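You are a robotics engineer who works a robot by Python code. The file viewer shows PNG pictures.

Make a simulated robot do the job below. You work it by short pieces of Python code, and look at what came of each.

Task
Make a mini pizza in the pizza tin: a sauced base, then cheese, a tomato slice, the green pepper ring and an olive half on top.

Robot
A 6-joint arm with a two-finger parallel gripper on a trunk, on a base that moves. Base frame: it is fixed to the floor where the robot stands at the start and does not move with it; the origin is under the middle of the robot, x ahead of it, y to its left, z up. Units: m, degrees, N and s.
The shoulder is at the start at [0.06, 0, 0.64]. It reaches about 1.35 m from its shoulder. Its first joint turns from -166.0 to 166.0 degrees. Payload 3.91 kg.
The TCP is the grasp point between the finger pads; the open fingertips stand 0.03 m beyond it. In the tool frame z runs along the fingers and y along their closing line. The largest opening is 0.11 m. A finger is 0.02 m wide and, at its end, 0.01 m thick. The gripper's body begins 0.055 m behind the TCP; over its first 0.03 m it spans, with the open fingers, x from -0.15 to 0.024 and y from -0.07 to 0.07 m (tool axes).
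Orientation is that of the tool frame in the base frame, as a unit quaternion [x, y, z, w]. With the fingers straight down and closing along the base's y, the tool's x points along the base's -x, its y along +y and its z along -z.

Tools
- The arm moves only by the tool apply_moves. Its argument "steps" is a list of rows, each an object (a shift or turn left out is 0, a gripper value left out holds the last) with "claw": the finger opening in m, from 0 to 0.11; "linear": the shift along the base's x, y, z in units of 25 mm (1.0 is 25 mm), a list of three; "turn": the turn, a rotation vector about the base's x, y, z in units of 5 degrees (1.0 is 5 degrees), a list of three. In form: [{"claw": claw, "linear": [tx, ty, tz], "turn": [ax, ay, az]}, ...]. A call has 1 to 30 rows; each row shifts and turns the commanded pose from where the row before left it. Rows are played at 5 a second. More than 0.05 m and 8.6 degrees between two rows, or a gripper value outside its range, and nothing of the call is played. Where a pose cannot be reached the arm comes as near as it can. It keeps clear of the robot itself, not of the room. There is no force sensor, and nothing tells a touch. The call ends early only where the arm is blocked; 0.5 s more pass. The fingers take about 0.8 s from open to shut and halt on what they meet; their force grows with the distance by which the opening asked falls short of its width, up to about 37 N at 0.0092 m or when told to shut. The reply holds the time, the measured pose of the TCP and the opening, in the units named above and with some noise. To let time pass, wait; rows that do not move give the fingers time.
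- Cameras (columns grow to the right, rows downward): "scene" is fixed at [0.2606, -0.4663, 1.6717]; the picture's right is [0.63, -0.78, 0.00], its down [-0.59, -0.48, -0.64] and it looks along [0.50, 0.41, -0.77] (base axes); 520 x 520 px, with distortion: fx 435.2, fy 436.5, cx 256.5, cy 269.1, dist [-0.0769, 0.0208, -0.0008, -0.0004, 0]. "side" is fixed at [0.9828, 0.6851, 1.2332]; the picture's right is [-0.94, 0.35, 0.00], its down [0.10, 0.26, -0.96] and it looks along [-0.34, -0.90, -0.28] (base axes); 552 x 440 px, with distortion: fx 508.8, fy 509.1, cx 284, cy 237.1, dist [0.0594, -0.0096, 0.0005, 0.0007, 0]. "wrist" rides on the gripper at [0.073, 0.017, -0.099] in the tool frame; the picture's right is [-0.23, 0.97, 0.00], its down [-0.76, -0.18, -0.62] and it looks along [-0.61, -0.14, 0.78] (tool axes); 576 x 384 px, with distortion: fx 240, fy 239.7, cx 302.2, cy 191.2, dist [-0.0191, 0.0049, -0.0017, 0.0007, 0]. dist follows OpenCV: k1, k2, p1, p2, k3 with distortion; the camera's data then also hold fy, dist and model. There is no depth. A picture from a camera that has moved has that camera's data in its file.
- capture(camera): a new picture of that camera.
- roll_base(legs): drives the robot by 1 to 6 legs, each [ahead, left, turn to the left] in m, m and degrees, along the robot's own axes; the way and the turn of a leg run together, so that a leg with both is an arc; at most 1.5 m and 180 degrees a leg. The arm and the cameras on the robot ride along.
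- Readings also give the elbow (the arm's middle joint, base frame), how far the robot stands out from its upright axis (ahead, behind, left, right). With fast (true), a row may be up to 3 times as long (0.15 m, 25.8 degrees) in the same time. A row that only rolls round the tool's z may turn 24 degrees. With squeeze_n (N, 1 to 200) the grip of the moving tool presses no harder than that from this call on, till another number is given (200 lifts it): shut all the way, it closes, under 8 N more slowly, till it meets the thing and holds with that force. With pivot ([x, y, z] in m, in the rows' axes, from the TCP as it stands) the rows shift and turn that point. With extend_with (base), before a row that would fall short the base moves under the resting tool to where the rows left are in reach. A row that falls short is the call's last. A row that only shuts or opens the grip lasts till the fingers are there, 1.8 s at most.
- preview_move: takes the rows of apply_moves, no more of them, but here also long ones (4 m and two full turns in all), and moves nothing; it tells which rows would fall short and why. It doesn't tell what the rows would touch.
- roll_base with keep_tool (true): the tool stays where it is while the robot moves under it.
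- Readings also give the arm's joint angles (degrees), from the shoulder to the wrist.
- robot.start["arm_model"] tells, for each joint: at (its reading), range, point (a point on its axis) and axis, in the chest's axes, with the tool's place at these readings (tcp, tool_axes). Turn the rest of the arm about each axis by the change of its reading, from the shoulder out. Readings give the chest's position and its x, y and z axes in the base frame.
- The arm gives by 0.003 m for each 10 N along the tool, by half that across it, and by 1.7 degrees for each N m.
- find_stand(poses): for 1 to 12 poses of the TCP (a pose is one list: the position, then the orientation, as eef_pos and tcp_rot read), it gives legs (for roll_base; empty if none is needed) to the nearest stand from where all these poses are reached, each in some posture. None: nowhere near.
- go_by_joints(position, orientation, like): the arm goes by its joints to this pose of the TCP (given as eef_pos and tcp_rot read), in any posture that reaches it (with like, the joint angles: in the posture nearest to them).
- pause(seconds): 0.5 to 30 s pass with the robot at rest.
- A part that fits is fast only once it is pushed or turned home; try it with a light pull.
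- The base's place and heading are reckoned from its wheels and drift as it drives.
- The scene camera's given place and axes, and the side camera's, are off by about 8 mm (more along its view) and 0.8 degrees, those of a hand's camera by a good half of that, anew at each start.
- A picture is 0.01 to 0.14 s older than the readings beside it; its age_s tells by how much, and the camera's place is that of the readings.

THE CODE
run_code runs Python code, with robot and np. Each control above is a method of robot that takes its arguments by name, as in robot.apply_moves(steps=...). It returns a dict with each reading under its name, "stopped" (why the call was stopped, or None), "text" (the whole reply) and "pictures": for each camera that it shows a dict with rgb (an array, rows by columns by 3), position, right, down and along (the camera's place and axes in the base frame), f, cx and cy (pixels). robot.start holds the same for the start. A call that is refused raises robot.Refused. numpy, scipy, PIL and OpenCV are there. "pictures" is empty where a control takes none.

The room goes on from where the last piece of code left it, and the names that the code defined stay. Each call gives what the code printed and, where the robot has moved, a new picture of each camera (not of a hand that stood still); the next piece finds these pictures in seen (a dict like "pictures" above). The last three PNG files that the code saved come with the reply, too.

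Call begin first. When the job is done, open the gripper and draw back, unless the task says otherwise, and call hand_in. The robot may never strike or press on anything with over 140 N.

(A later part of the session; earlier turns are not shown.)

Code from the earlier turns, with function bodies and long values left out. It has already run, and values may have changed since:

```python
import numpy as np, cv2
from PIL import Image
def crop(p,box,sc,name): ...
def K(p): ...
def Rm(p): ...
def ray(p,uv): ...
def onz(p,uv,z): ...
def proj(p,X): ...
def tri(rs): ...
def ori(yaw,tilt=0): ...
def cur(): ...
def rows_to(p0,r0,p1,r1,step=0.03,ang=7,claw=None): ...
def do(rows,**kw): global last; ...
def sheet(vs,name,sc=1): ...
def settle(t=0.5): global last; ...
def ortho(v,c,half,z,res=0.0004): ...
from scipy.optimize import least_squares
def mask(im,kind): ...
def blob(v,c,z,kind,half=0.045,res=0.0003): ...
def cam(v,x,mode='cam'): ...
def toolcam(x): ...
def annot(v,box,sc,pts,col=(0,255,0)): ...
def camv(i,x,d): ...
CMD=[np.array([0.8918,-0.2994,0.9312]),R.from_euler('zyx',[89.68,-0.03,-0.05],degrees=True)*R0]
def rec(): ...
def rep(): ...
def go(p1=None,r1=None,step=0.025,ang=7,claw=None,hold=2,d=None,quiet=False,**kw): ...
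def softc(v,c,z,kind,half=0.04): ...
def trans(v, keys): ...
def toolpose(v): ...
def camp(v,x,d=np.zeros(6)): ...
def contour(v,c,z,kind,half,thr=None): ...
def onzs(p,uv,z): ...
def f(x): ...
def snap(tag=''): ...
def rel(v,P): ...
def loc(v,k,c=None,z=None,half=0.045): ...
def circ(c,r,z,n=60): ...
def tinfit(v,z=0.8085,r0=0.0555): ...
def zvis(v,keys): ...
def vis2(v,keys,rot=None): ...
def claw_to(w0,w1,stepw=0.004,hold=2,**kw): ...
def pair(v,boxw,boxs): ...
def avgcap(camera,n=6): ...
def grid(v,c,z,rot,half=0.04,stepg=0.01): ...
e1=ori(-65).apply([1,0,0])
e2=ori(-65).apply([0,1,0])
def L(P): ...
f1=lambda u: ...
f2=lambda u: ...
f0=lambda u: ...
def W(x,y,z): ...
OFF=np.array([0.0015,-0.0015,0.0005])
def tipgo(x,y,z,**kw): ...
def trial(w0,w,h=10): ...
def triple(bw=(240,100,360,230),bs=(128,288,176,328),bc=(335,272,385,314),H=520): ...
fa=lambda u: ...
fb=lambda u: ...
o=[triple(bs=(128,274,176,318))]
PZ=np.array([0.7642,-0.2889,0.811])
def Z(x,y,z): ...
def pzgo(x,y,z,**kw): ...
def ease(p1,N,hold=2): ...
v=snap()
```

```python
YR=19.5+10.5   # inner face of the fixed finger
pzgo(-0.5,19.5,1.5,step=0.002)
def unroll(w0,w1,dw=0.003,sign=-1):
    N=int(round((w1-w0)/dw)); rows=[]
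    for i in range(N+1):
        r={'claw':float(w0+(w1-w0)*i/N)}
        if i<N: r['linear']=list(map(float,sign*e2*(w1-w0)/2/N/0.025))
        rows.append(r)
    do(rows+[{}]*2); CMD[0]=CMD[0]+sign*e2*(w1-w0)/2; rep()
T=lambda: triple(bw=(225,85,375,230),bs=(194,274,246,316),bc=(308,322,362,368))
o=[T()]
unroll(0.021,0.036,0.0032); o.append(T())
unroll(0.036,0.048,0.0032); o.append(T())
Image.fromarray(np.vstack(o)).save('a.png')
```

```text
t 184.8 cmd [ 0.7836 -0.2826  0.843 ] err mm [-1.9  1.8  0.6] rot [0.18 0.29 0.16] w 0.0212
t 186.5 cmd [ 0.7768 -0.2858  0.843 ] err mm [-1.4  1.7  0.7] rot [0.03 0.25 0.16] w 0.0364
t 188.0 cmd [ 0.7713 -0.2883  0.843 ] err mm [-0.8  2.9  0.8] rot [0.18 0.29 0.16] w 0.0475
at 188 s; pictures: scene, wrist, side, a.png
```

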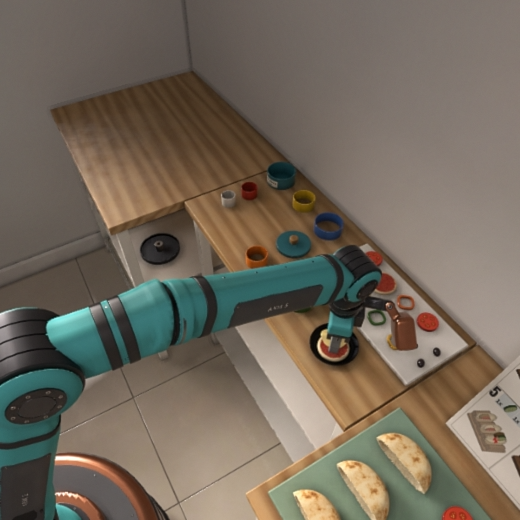

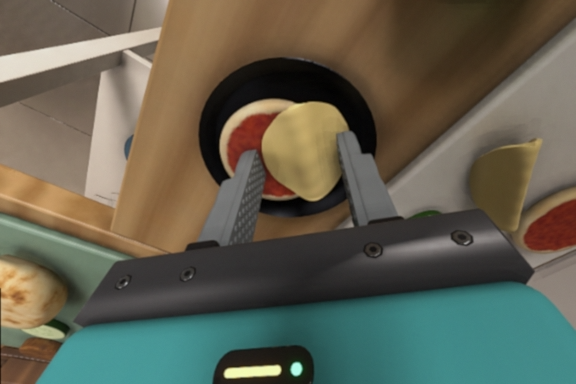

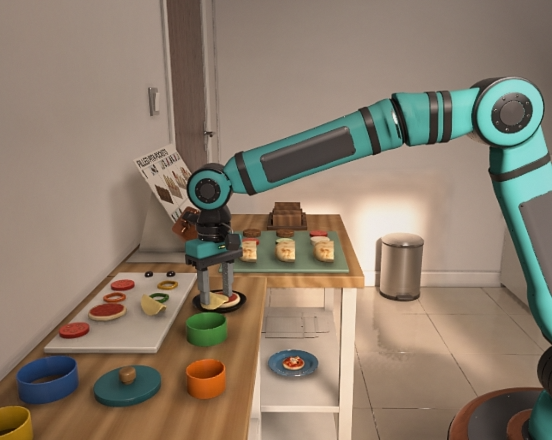

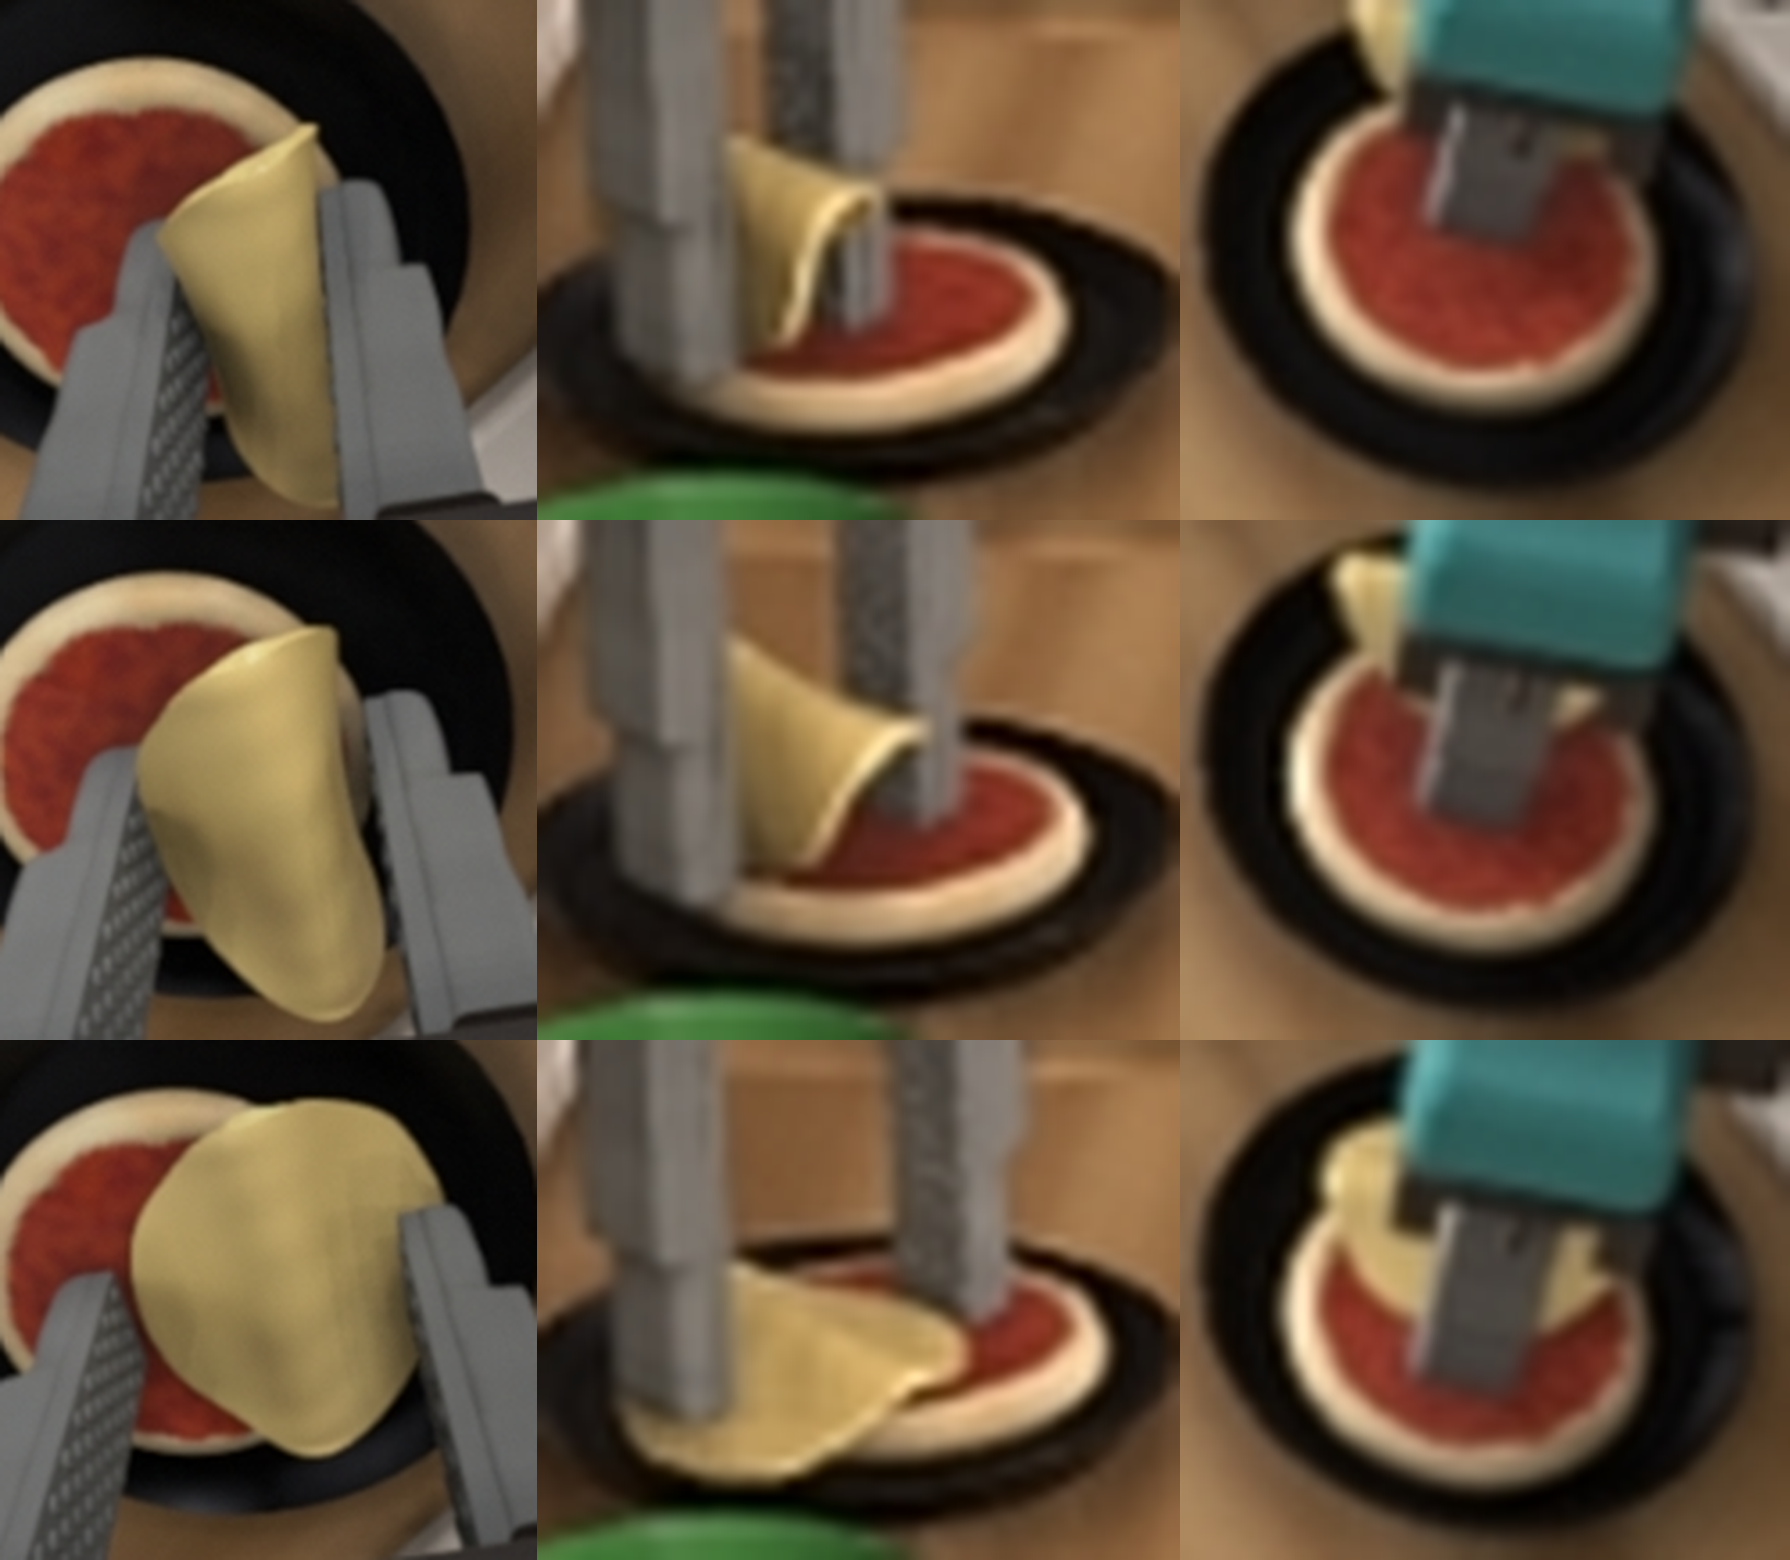

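```python
go(d=[0,0,0.015],step=0.004); pzgo(0,10,45,step=0.01,claw=0.09); settle()
v=snap(); b=loc(v,'cheese',c=Z(0,15,0)[:2],z=0.812); x,P=tinfit(v)
def LZ(P): P=np.array(P)-PZ; return (np.array([P@e1,P@e2,P[2]])*1000).round(1)
print(LZ(b[0]))
annot(v,(190,20,390,200),6,[(proj(v,circ(PZ,0.031,0.811)),(0,0,255))]).save('a.png')
crop(avgcap('side',3),(185,280,255,320),16,'b.png')
```

```text
t 189.3 cmd [ 0.7713 -0.2883  0.858 ] err mm [-1.8  2.5 -0.8] rot [0.18 0.29 0.16] w 0.0475
t 190.4 cmd [ 0.7748 -0.2862  0.8865] err mm [-2.   1.9 -2.1] rot [-0.13  0.22  0.16] w 0.0897
cheese [ 0.7744 -0.2852  0.812 ] dia 0.0659 in tool mm [-2.3  1.5 73.1]
tin 96 [ 0.763  -0.2899  0.056 ] rms 0.00021 in tool [ -1.7 -10.8  76.6]
[-1.  10.8  1. ]
at 191 s; pictures: scene, wrist, side, a.png, b.png
```

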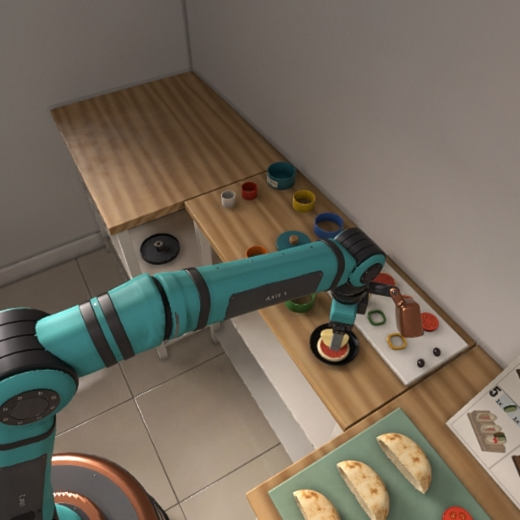

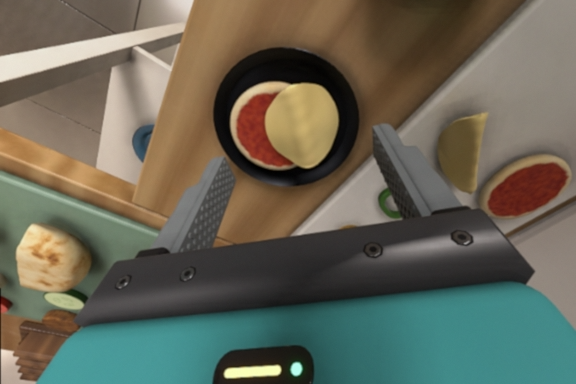

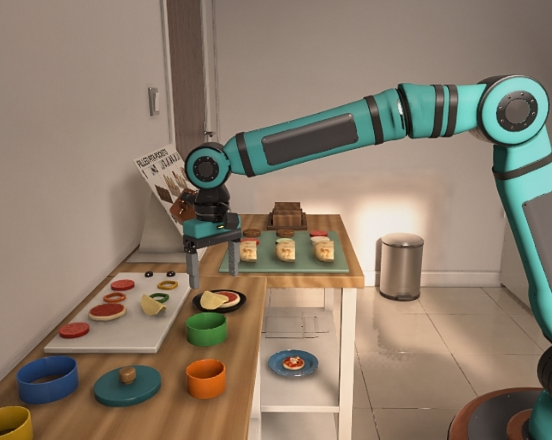

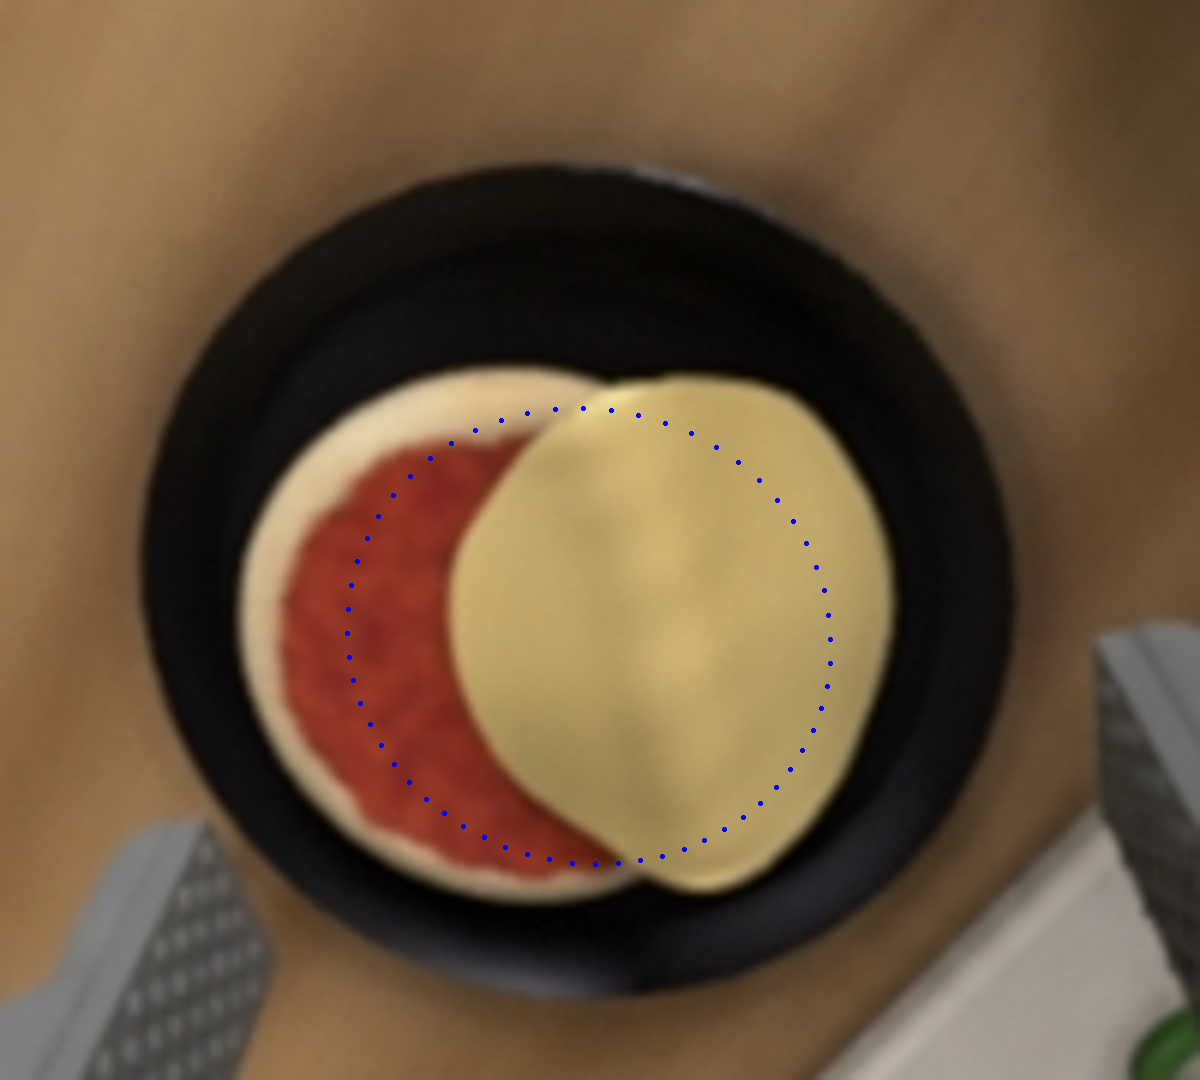

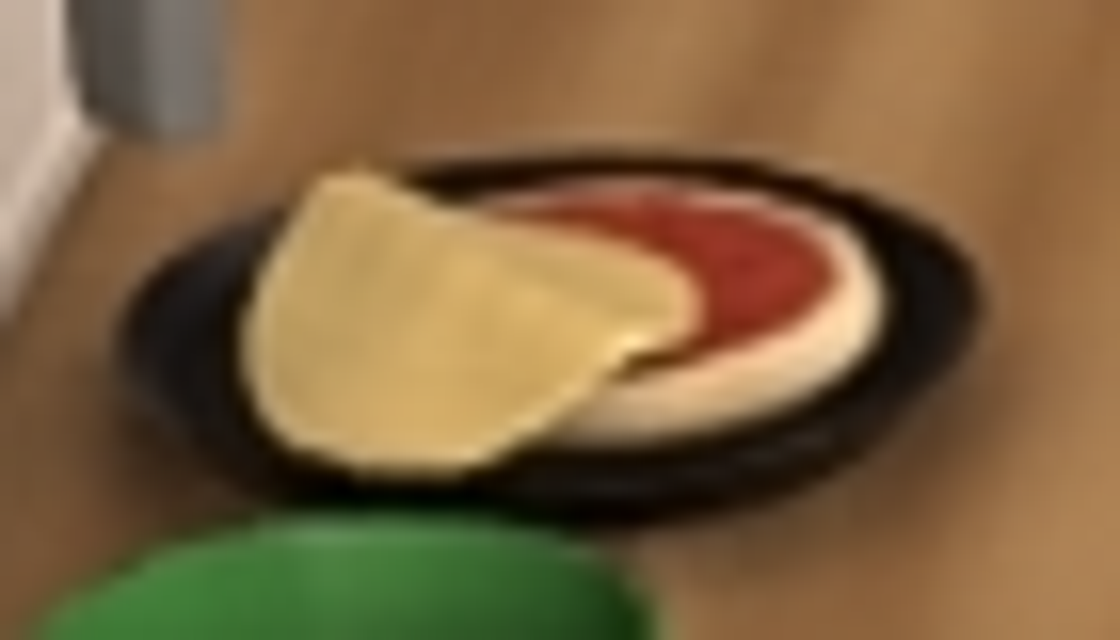

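```python
vA=v
go(Z(0,10,75)+OFF,ori(25),ang=8); settle(); vB=snap()
crop(vB,(200,20,400,200),6,'a.png'); x,P=tinfit(vB)
```

```text
t 194.1 cmd [ 0.7748 -0.2862  0.8865] err mm [-2.   2.2  0.3] rot [ 0.05 -0.22  0.07] w 0.0897
tin 107 [ 0.7645 -0.2897  0.0558] rms 0.00014 in tool [ 9.8 -1.7 77.4]
at 195 s; pictures: scene, wrist, side, a.png
```

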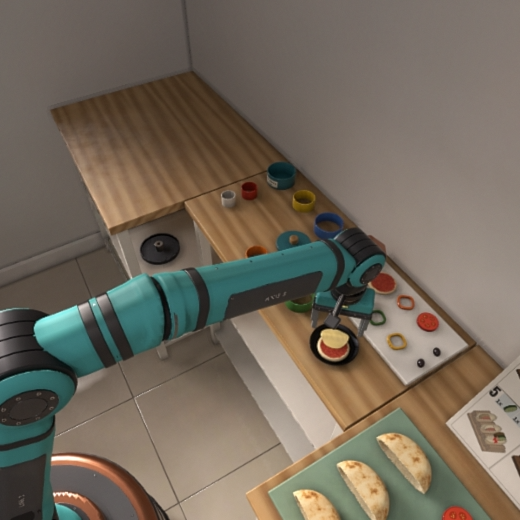

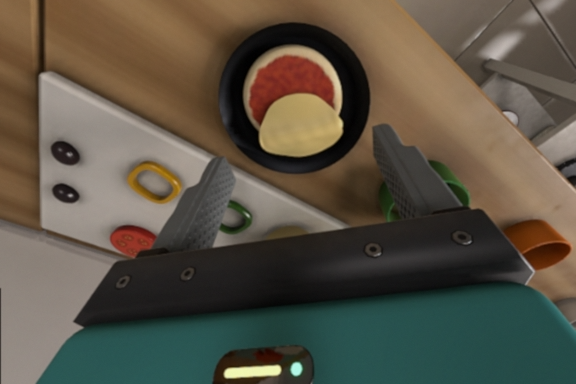

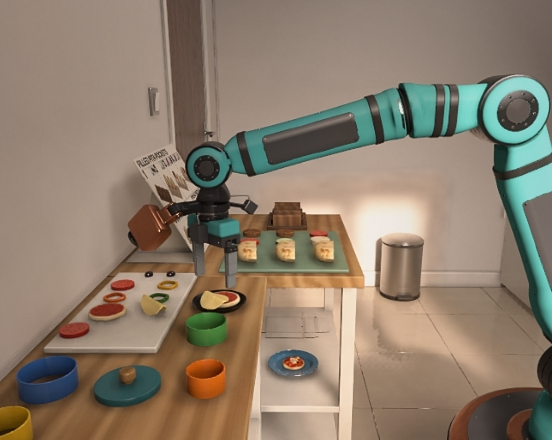

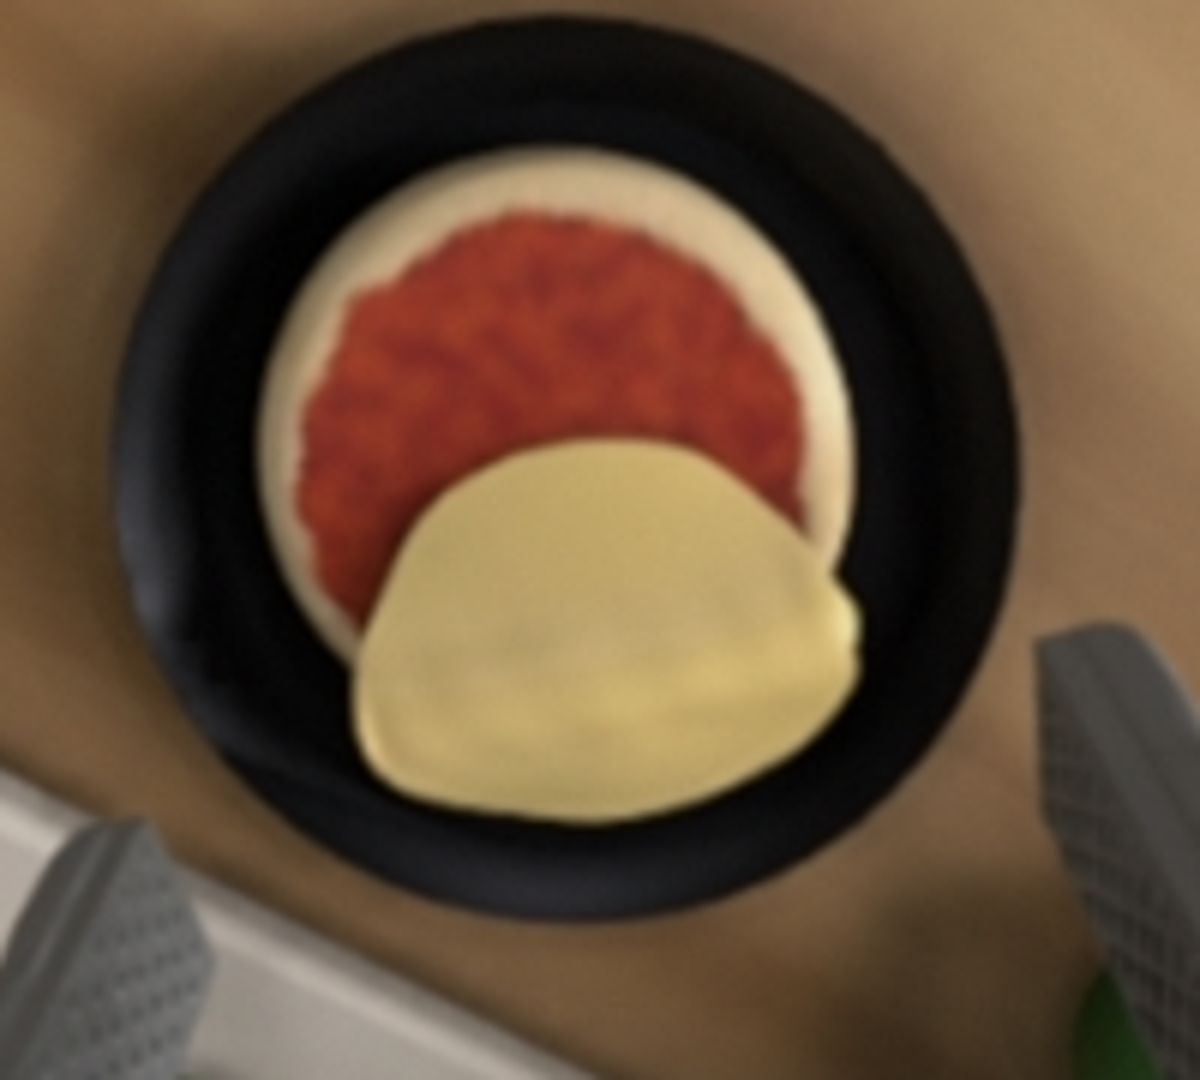

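```python
gA=lambda u:np.array(u)/6+[190,20]-.5
gB=lambda u:np.array(u)/6+[200,20]-.5
for nm,a,b in [('near ridge',(620,388),(858,620)),('far ridge',(705,888),(362,735)),('left',(450,600),(620,438)),('right',(890,600),(610,820))]:
    X,e=tri([ray(vA,gA(a)),ray(vB,gB(b))]);print(nm,LZ(X),X[2].round(4),np.round(e,4))
def cfit(P):
    so=least_squares(lambda x:np.hypot(P[:,0]-x[0],P[:,1]-x[1])-x[2],[*P[:,:2].mean(0),.03]); return so.x,np.std(so.fun)
for vv,g,U in [(vB,gB,[(258,440),(290,290),(400,180),(555,145),(720,200),(830,340),(857,470),(300,600)]),(vA,gA,[(240,600),(290,460),(400,390),(520,366),(280,760),(400,865),(530,903)])]:
    x,e=cfit(onzs(vv,[g(u) for u in U],0.807)); print('base',LZ([*x[:2],0.811]),x,e)
# outline matching: for outline points in A, find the height at which they fall on the outline in B
def outline(v,c,z):
    b=blob(v,c,z,'cheese',0.05); return b
mA=mask(vA['rgb'],'cheese');
```

```text
near ridge [33.  12.3  6.2] 0.8172 [0. 0.]
far ridge [-28.3   9.5  15. ] 0.826 [0.0005 0.0005]
left [ 10.2 -14.3   0.5] 0.8115 [0.0016 0.0016]
right [-3.6 39.6 -5.8] 0.8052 [0.001 0.001]
base [-0.5 -8.2  0. ] [ 0.757  -0.2928  0.0364] 0.00028120160929754213
base [-0.8 -9.3  0. ] [ 0.7561 -0.2936  0.0373] 0.0003004560756503122
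at 195 s; pictures: none, as the robot has not moved
```

```python
BASE=np.array([-0.6,-8.6])
pzgo(2.5,12.5,20,step=0.008,claw=0.076); pzgo(2.5,12.5,3.5,step=0.004)
T=lambda: triple(bw=(215,85,385,230),bs=(190,276,246,318),bc=(308,322,362,368),H=480)
o=[T()]
claw_to(0.076,0.055,0.0035); o.append(T())
Image.fromarray(np.vstack(o)).save('a.png')
```

```text
t 195.8 cmd [ 0.776  -0.2829  0.8615] err mm [-1.3  2.7 -0.5] rot [ 0.14 -0.09 -0.04] w 0.0768
t 197.3 cmd [ 0.776  -0.2829  0.845 ] err mm [-2.3  2.4 -0.1] rot [ 0.16 -0.2  -0.04] w 0.0768
t 200.3 cmd [ 0.776  -0.2829  0.845 ] err mm [-2.5  2.6  0.1] rot [ 0.05 -0.22 -0.04] w 0.055
at 200 s; pictures: scene, wrist, side, a.png
```

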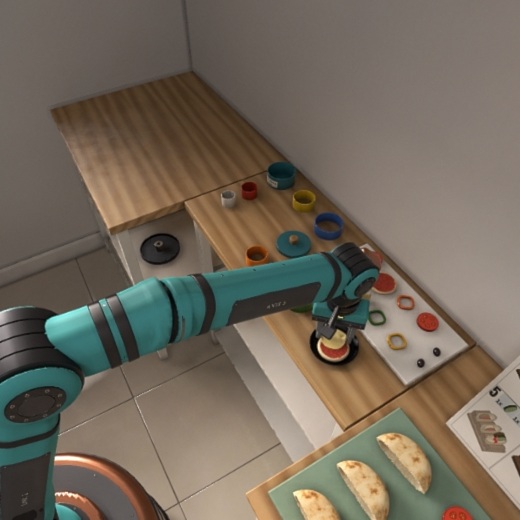

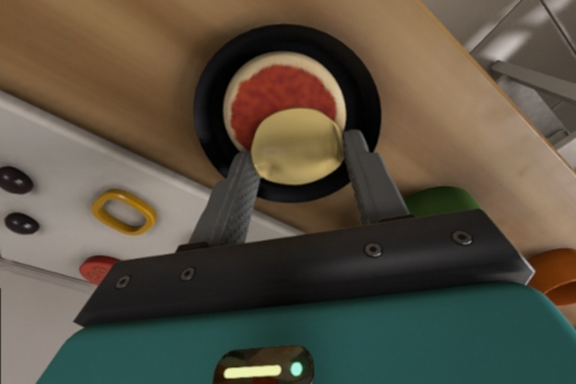

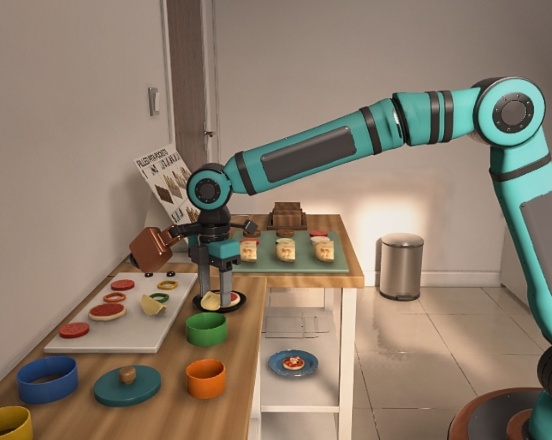

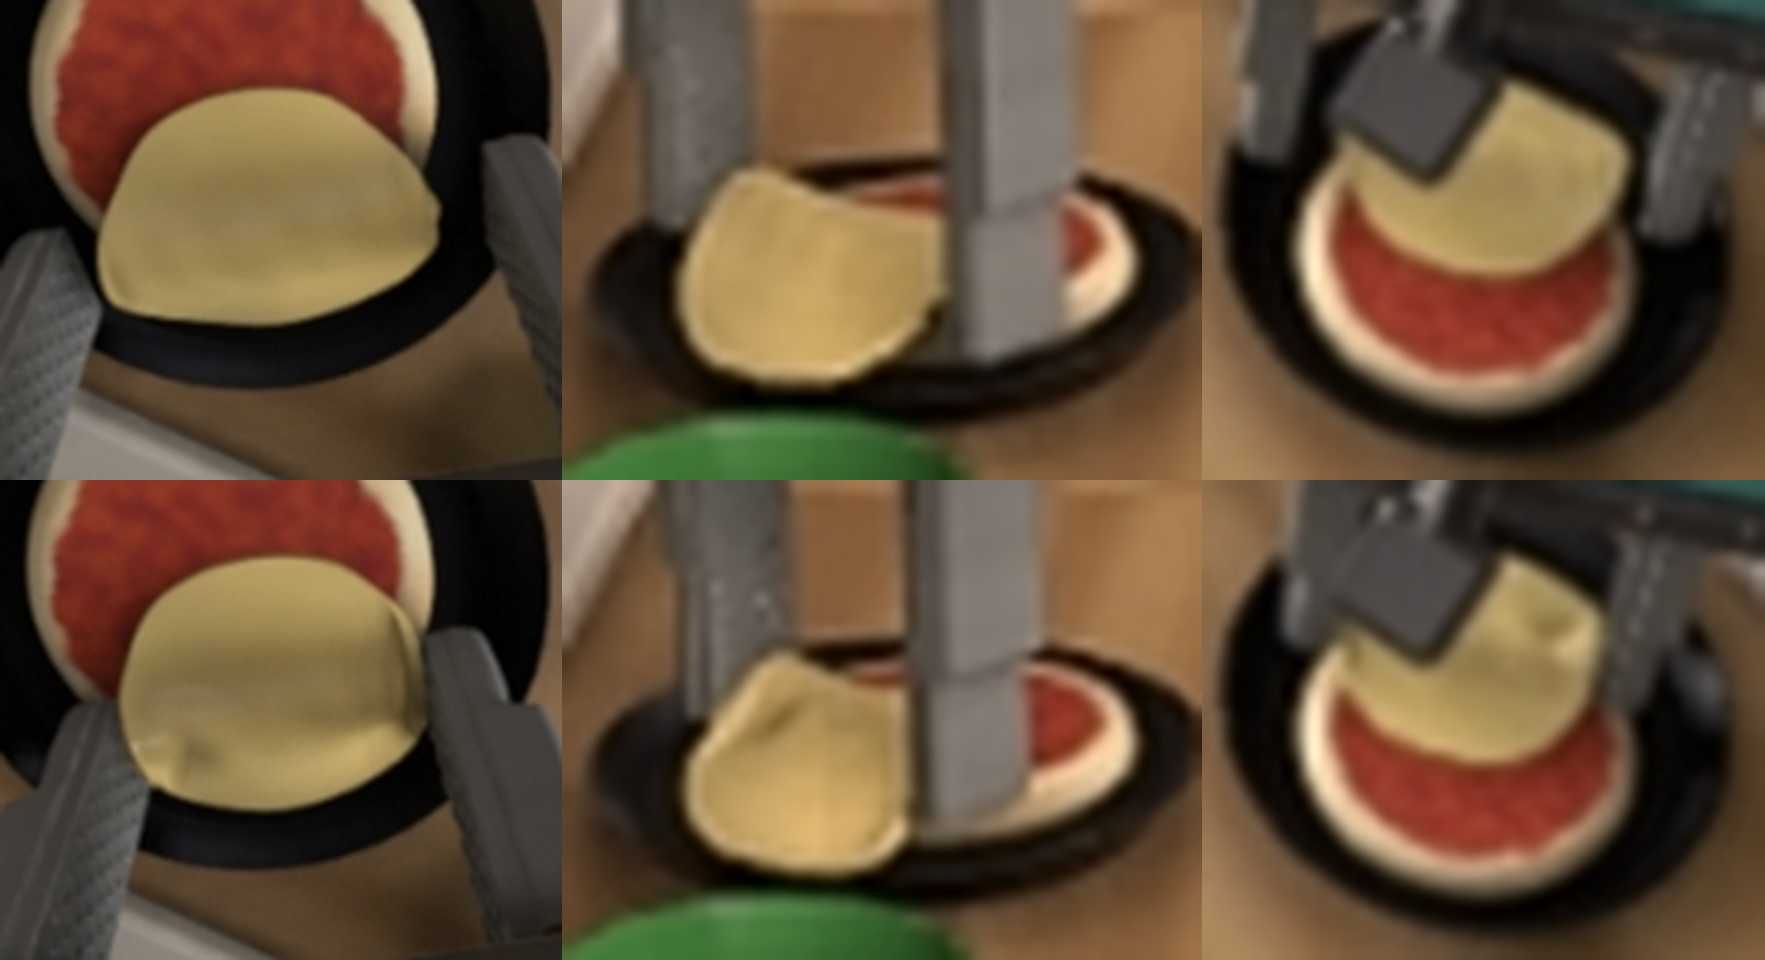

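```python
pzgo(2.5,12.5,16,step=0.002); o=[T()]
pzgo(1,2,16,step=0.002); o.append(T())
Image.fromarray(np.vstack(o)).save('a.png')
```

```text
t 202.2 cmd [ 0.776  -0.2829  0.8575] err mm [-2.1  1.   1.6] rot [ 0.02 -0.11 -0.04] w 0.055
t 203.9 cmd [ 0.7671 -0.2886  0.8575] err mm [-1.5  0.  -1.2] rot [ 0.05 -0.22 -0.04] w 0.055
at 204 s; pictures: scene, wrist, side, a.png
```

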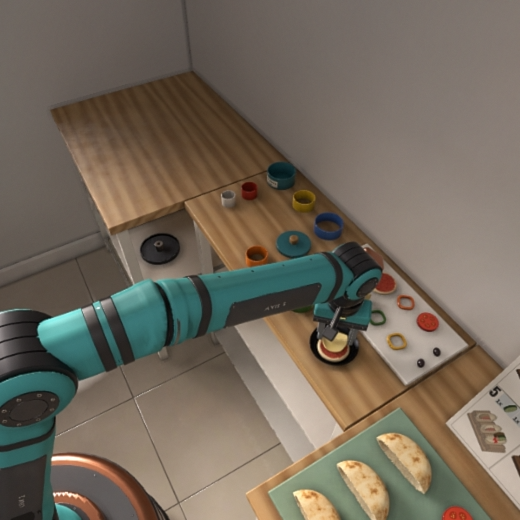

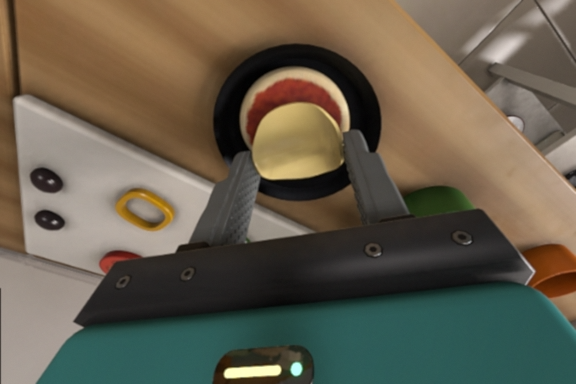

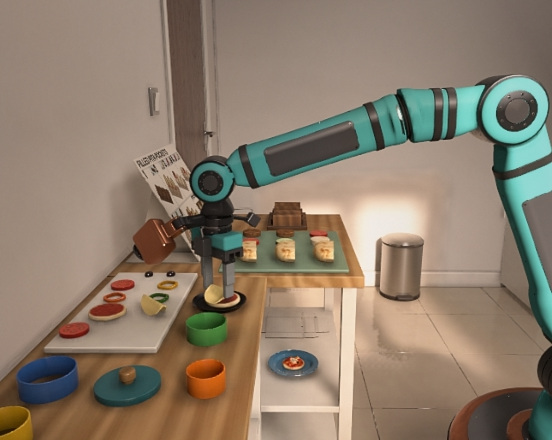

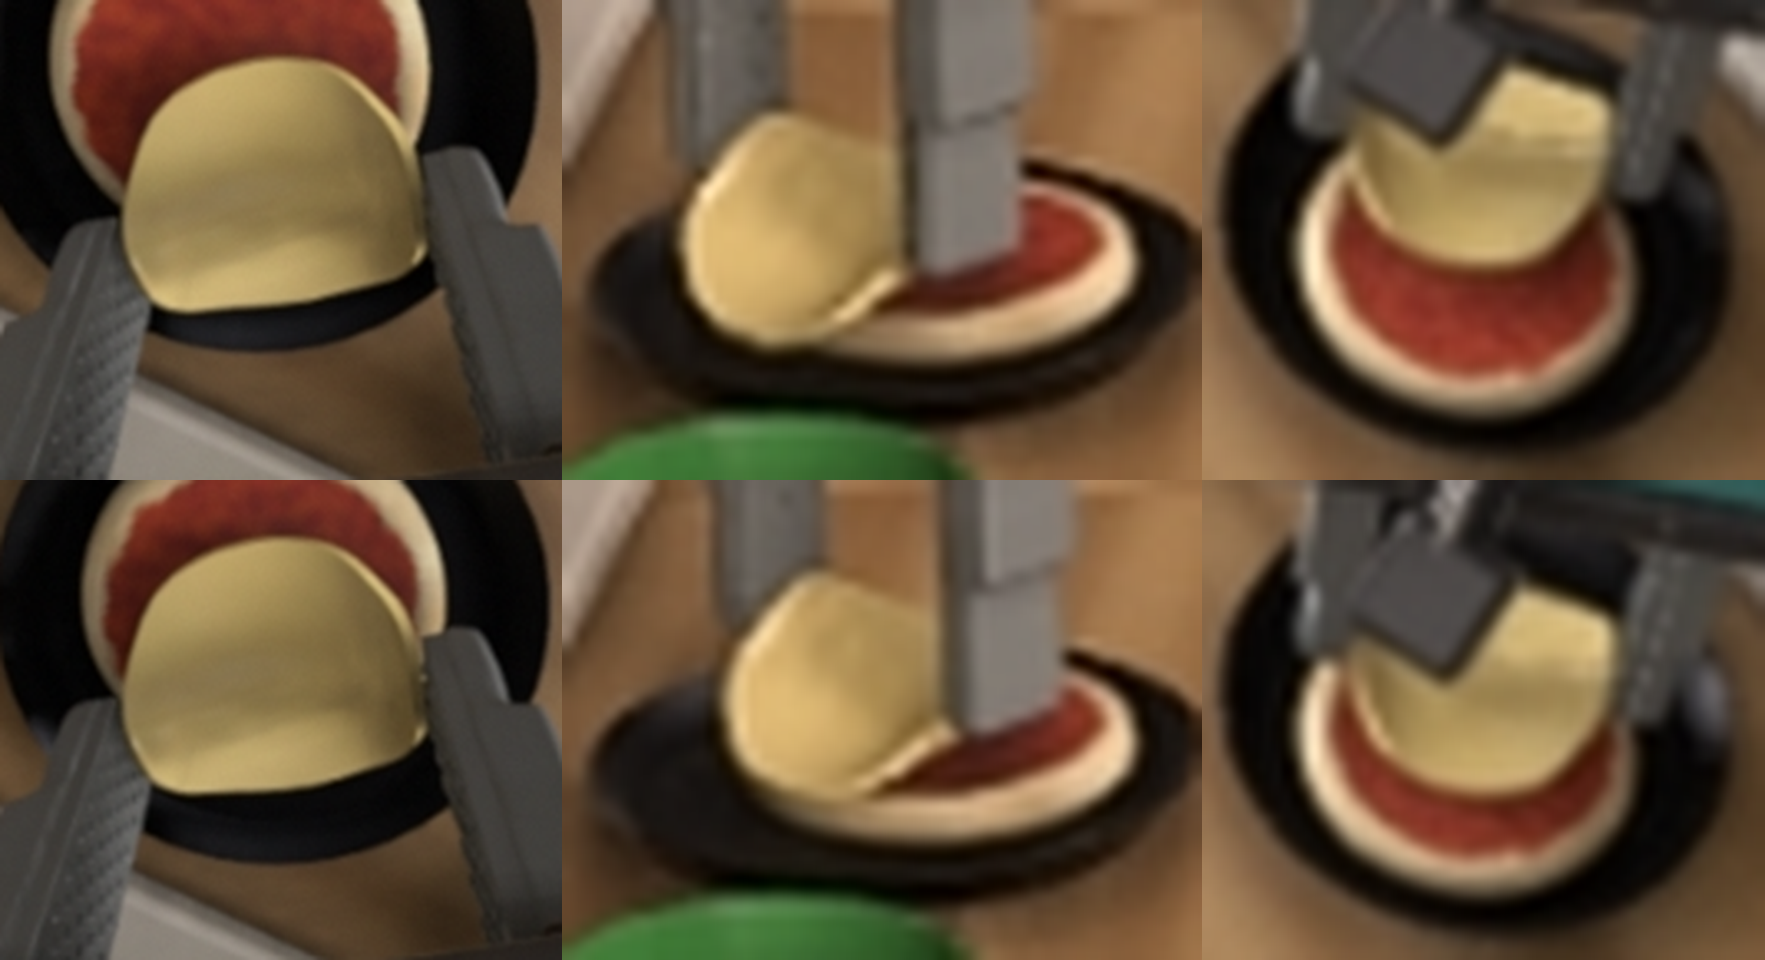

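```python
pzgo(-0.5,-8,16,step=0.002); settle(); v=snap()
o=[T()]; Image.fromarray(np.vstack(o)).save('a.png')
x,P=tinfit(v); print(LZ([*x[:2],0.811]))
annot(v,(200,40,400,220),6,[(proj(v,circ(Z(-0.8,-8.8,0),0.031,0.8145)),(0,0,255)),(proj(v,circ(Z(-0.8,-8.8,0),0.0355,0.807)),(0,255,0))]).save('b.png')
```

```text
t 205.7 cmd [ 0.7587 -0.2942  0.8575] err mm [-2.4  3.5  0.3] rot [ 0.05 -0.22 -0.04] w 0.055
tin 90 [ 0.7644 -0.2891  0.0559] rms 0.00012 in tool [-7.7 -1.2 49.5]
[-0.2  0.1  0. ]
at 206 s; pictures: scene, wrist, side, a.png, b.png
```

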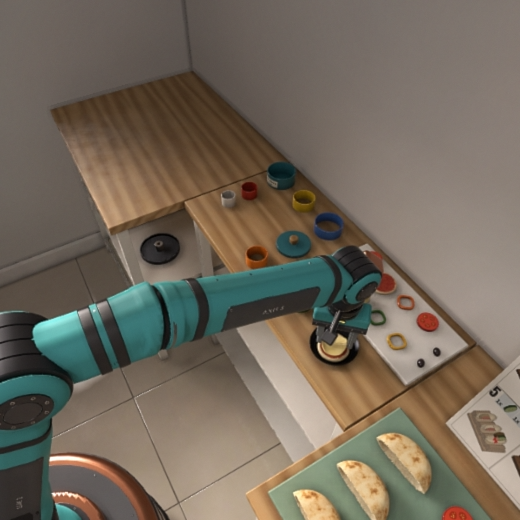

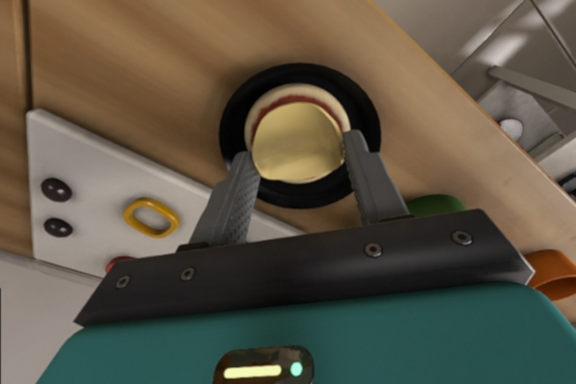

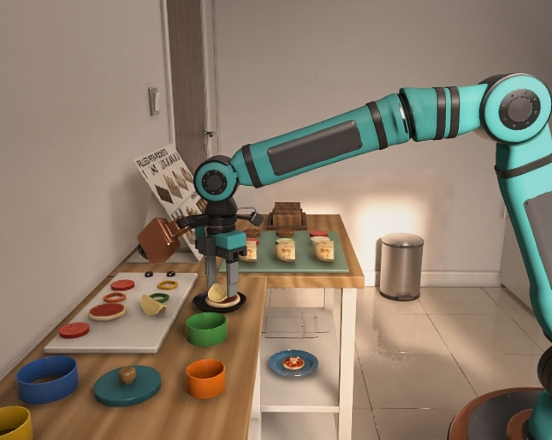

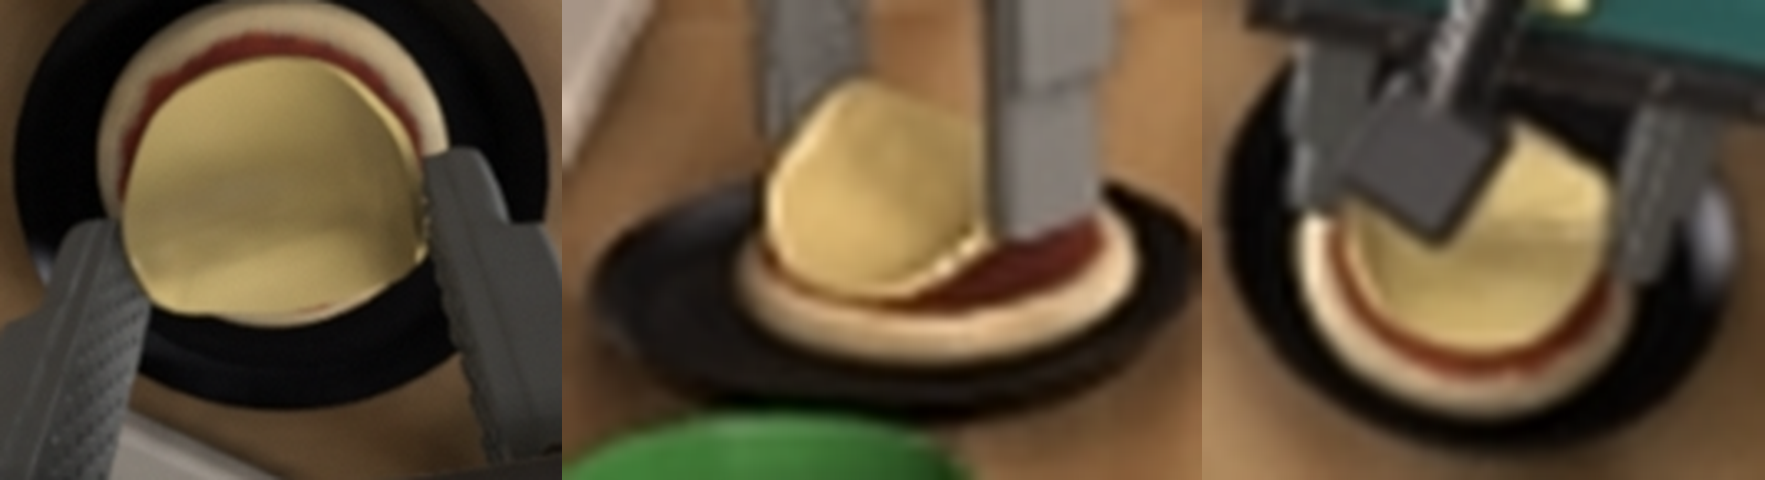

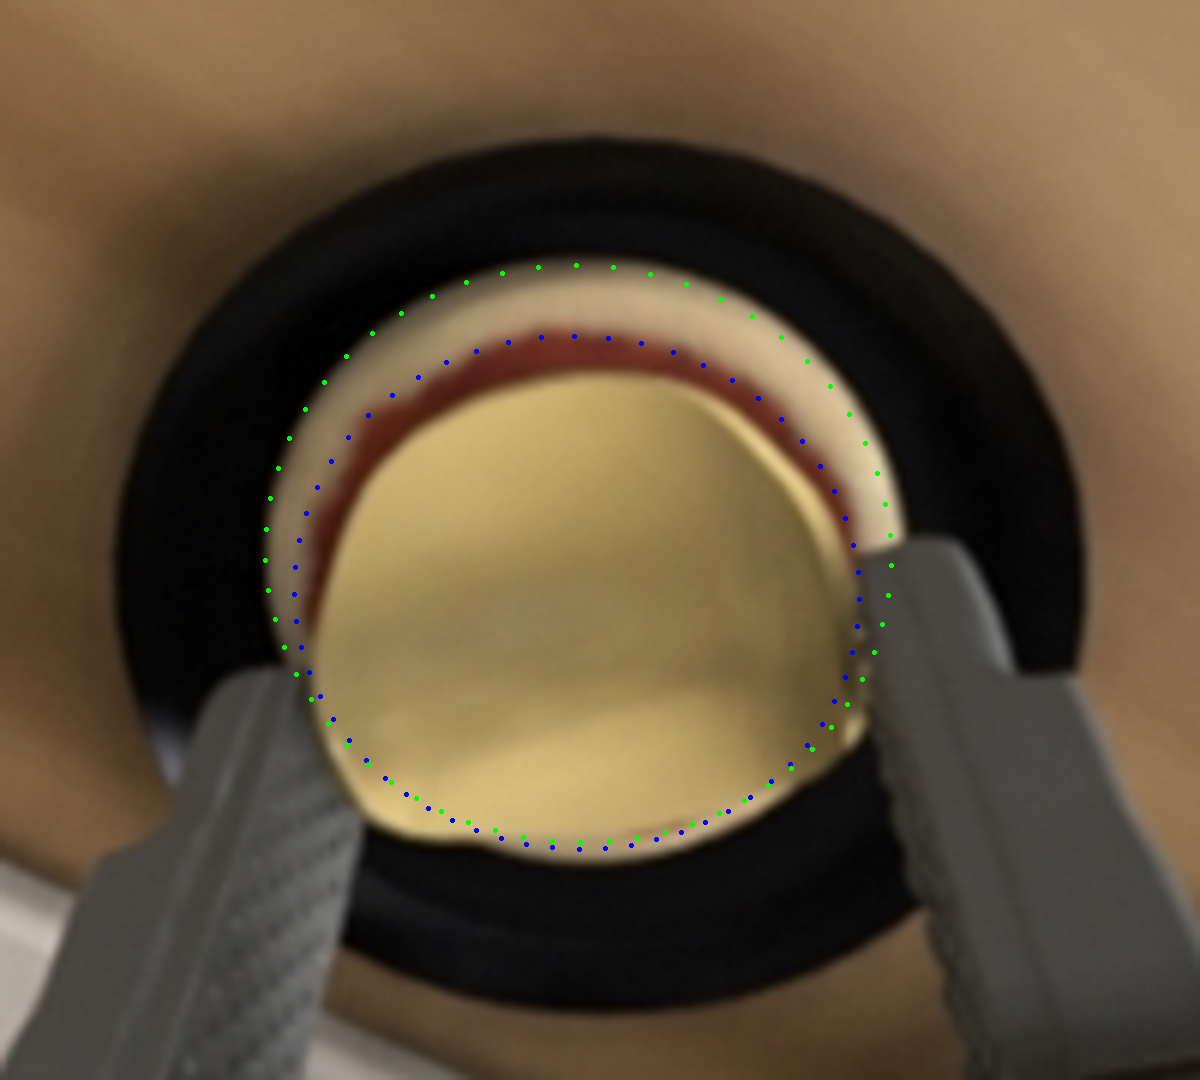

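```python
pzgo(0,-7.5,11,step=0.002); o=[T()]
claw_to(0.055,0.074,0.0035); o.append(T())
pzgo(0,-7.5,45,step=0.008); settle(); o.append(T())
Image.fromarray(np.vstack(o)).save('a.png')
v=snap(); annot(v,(200,20,400,200),6,[(proj(v,circ(Z(-0.8,-8.8,0),0.031,0.8145)),(0,0,255))]).save('b.png')
```

```text
t 207.2 cmd [ 0.7589 -0.2936  0.8525] err mm [-2.6  3.   0.2] rot [ 0.02 -0.11 -0.04] w 0.055
t 208.8 cmd [ 0.7589 -0.2936  0.8525] err mm [-3.2  0.9  1.2] rot [ 0.25 -0.06 -0.04] w 0.0742
t 210.3 cmd [ 0.7589 -0.2936  0.8865] err mm [-1.9  2.1  0.9] rot [ 0.25 -0.06 -0.04] w 0.0742
at 211 s; pictures: scene, wrist, side, a.png, b.png
```

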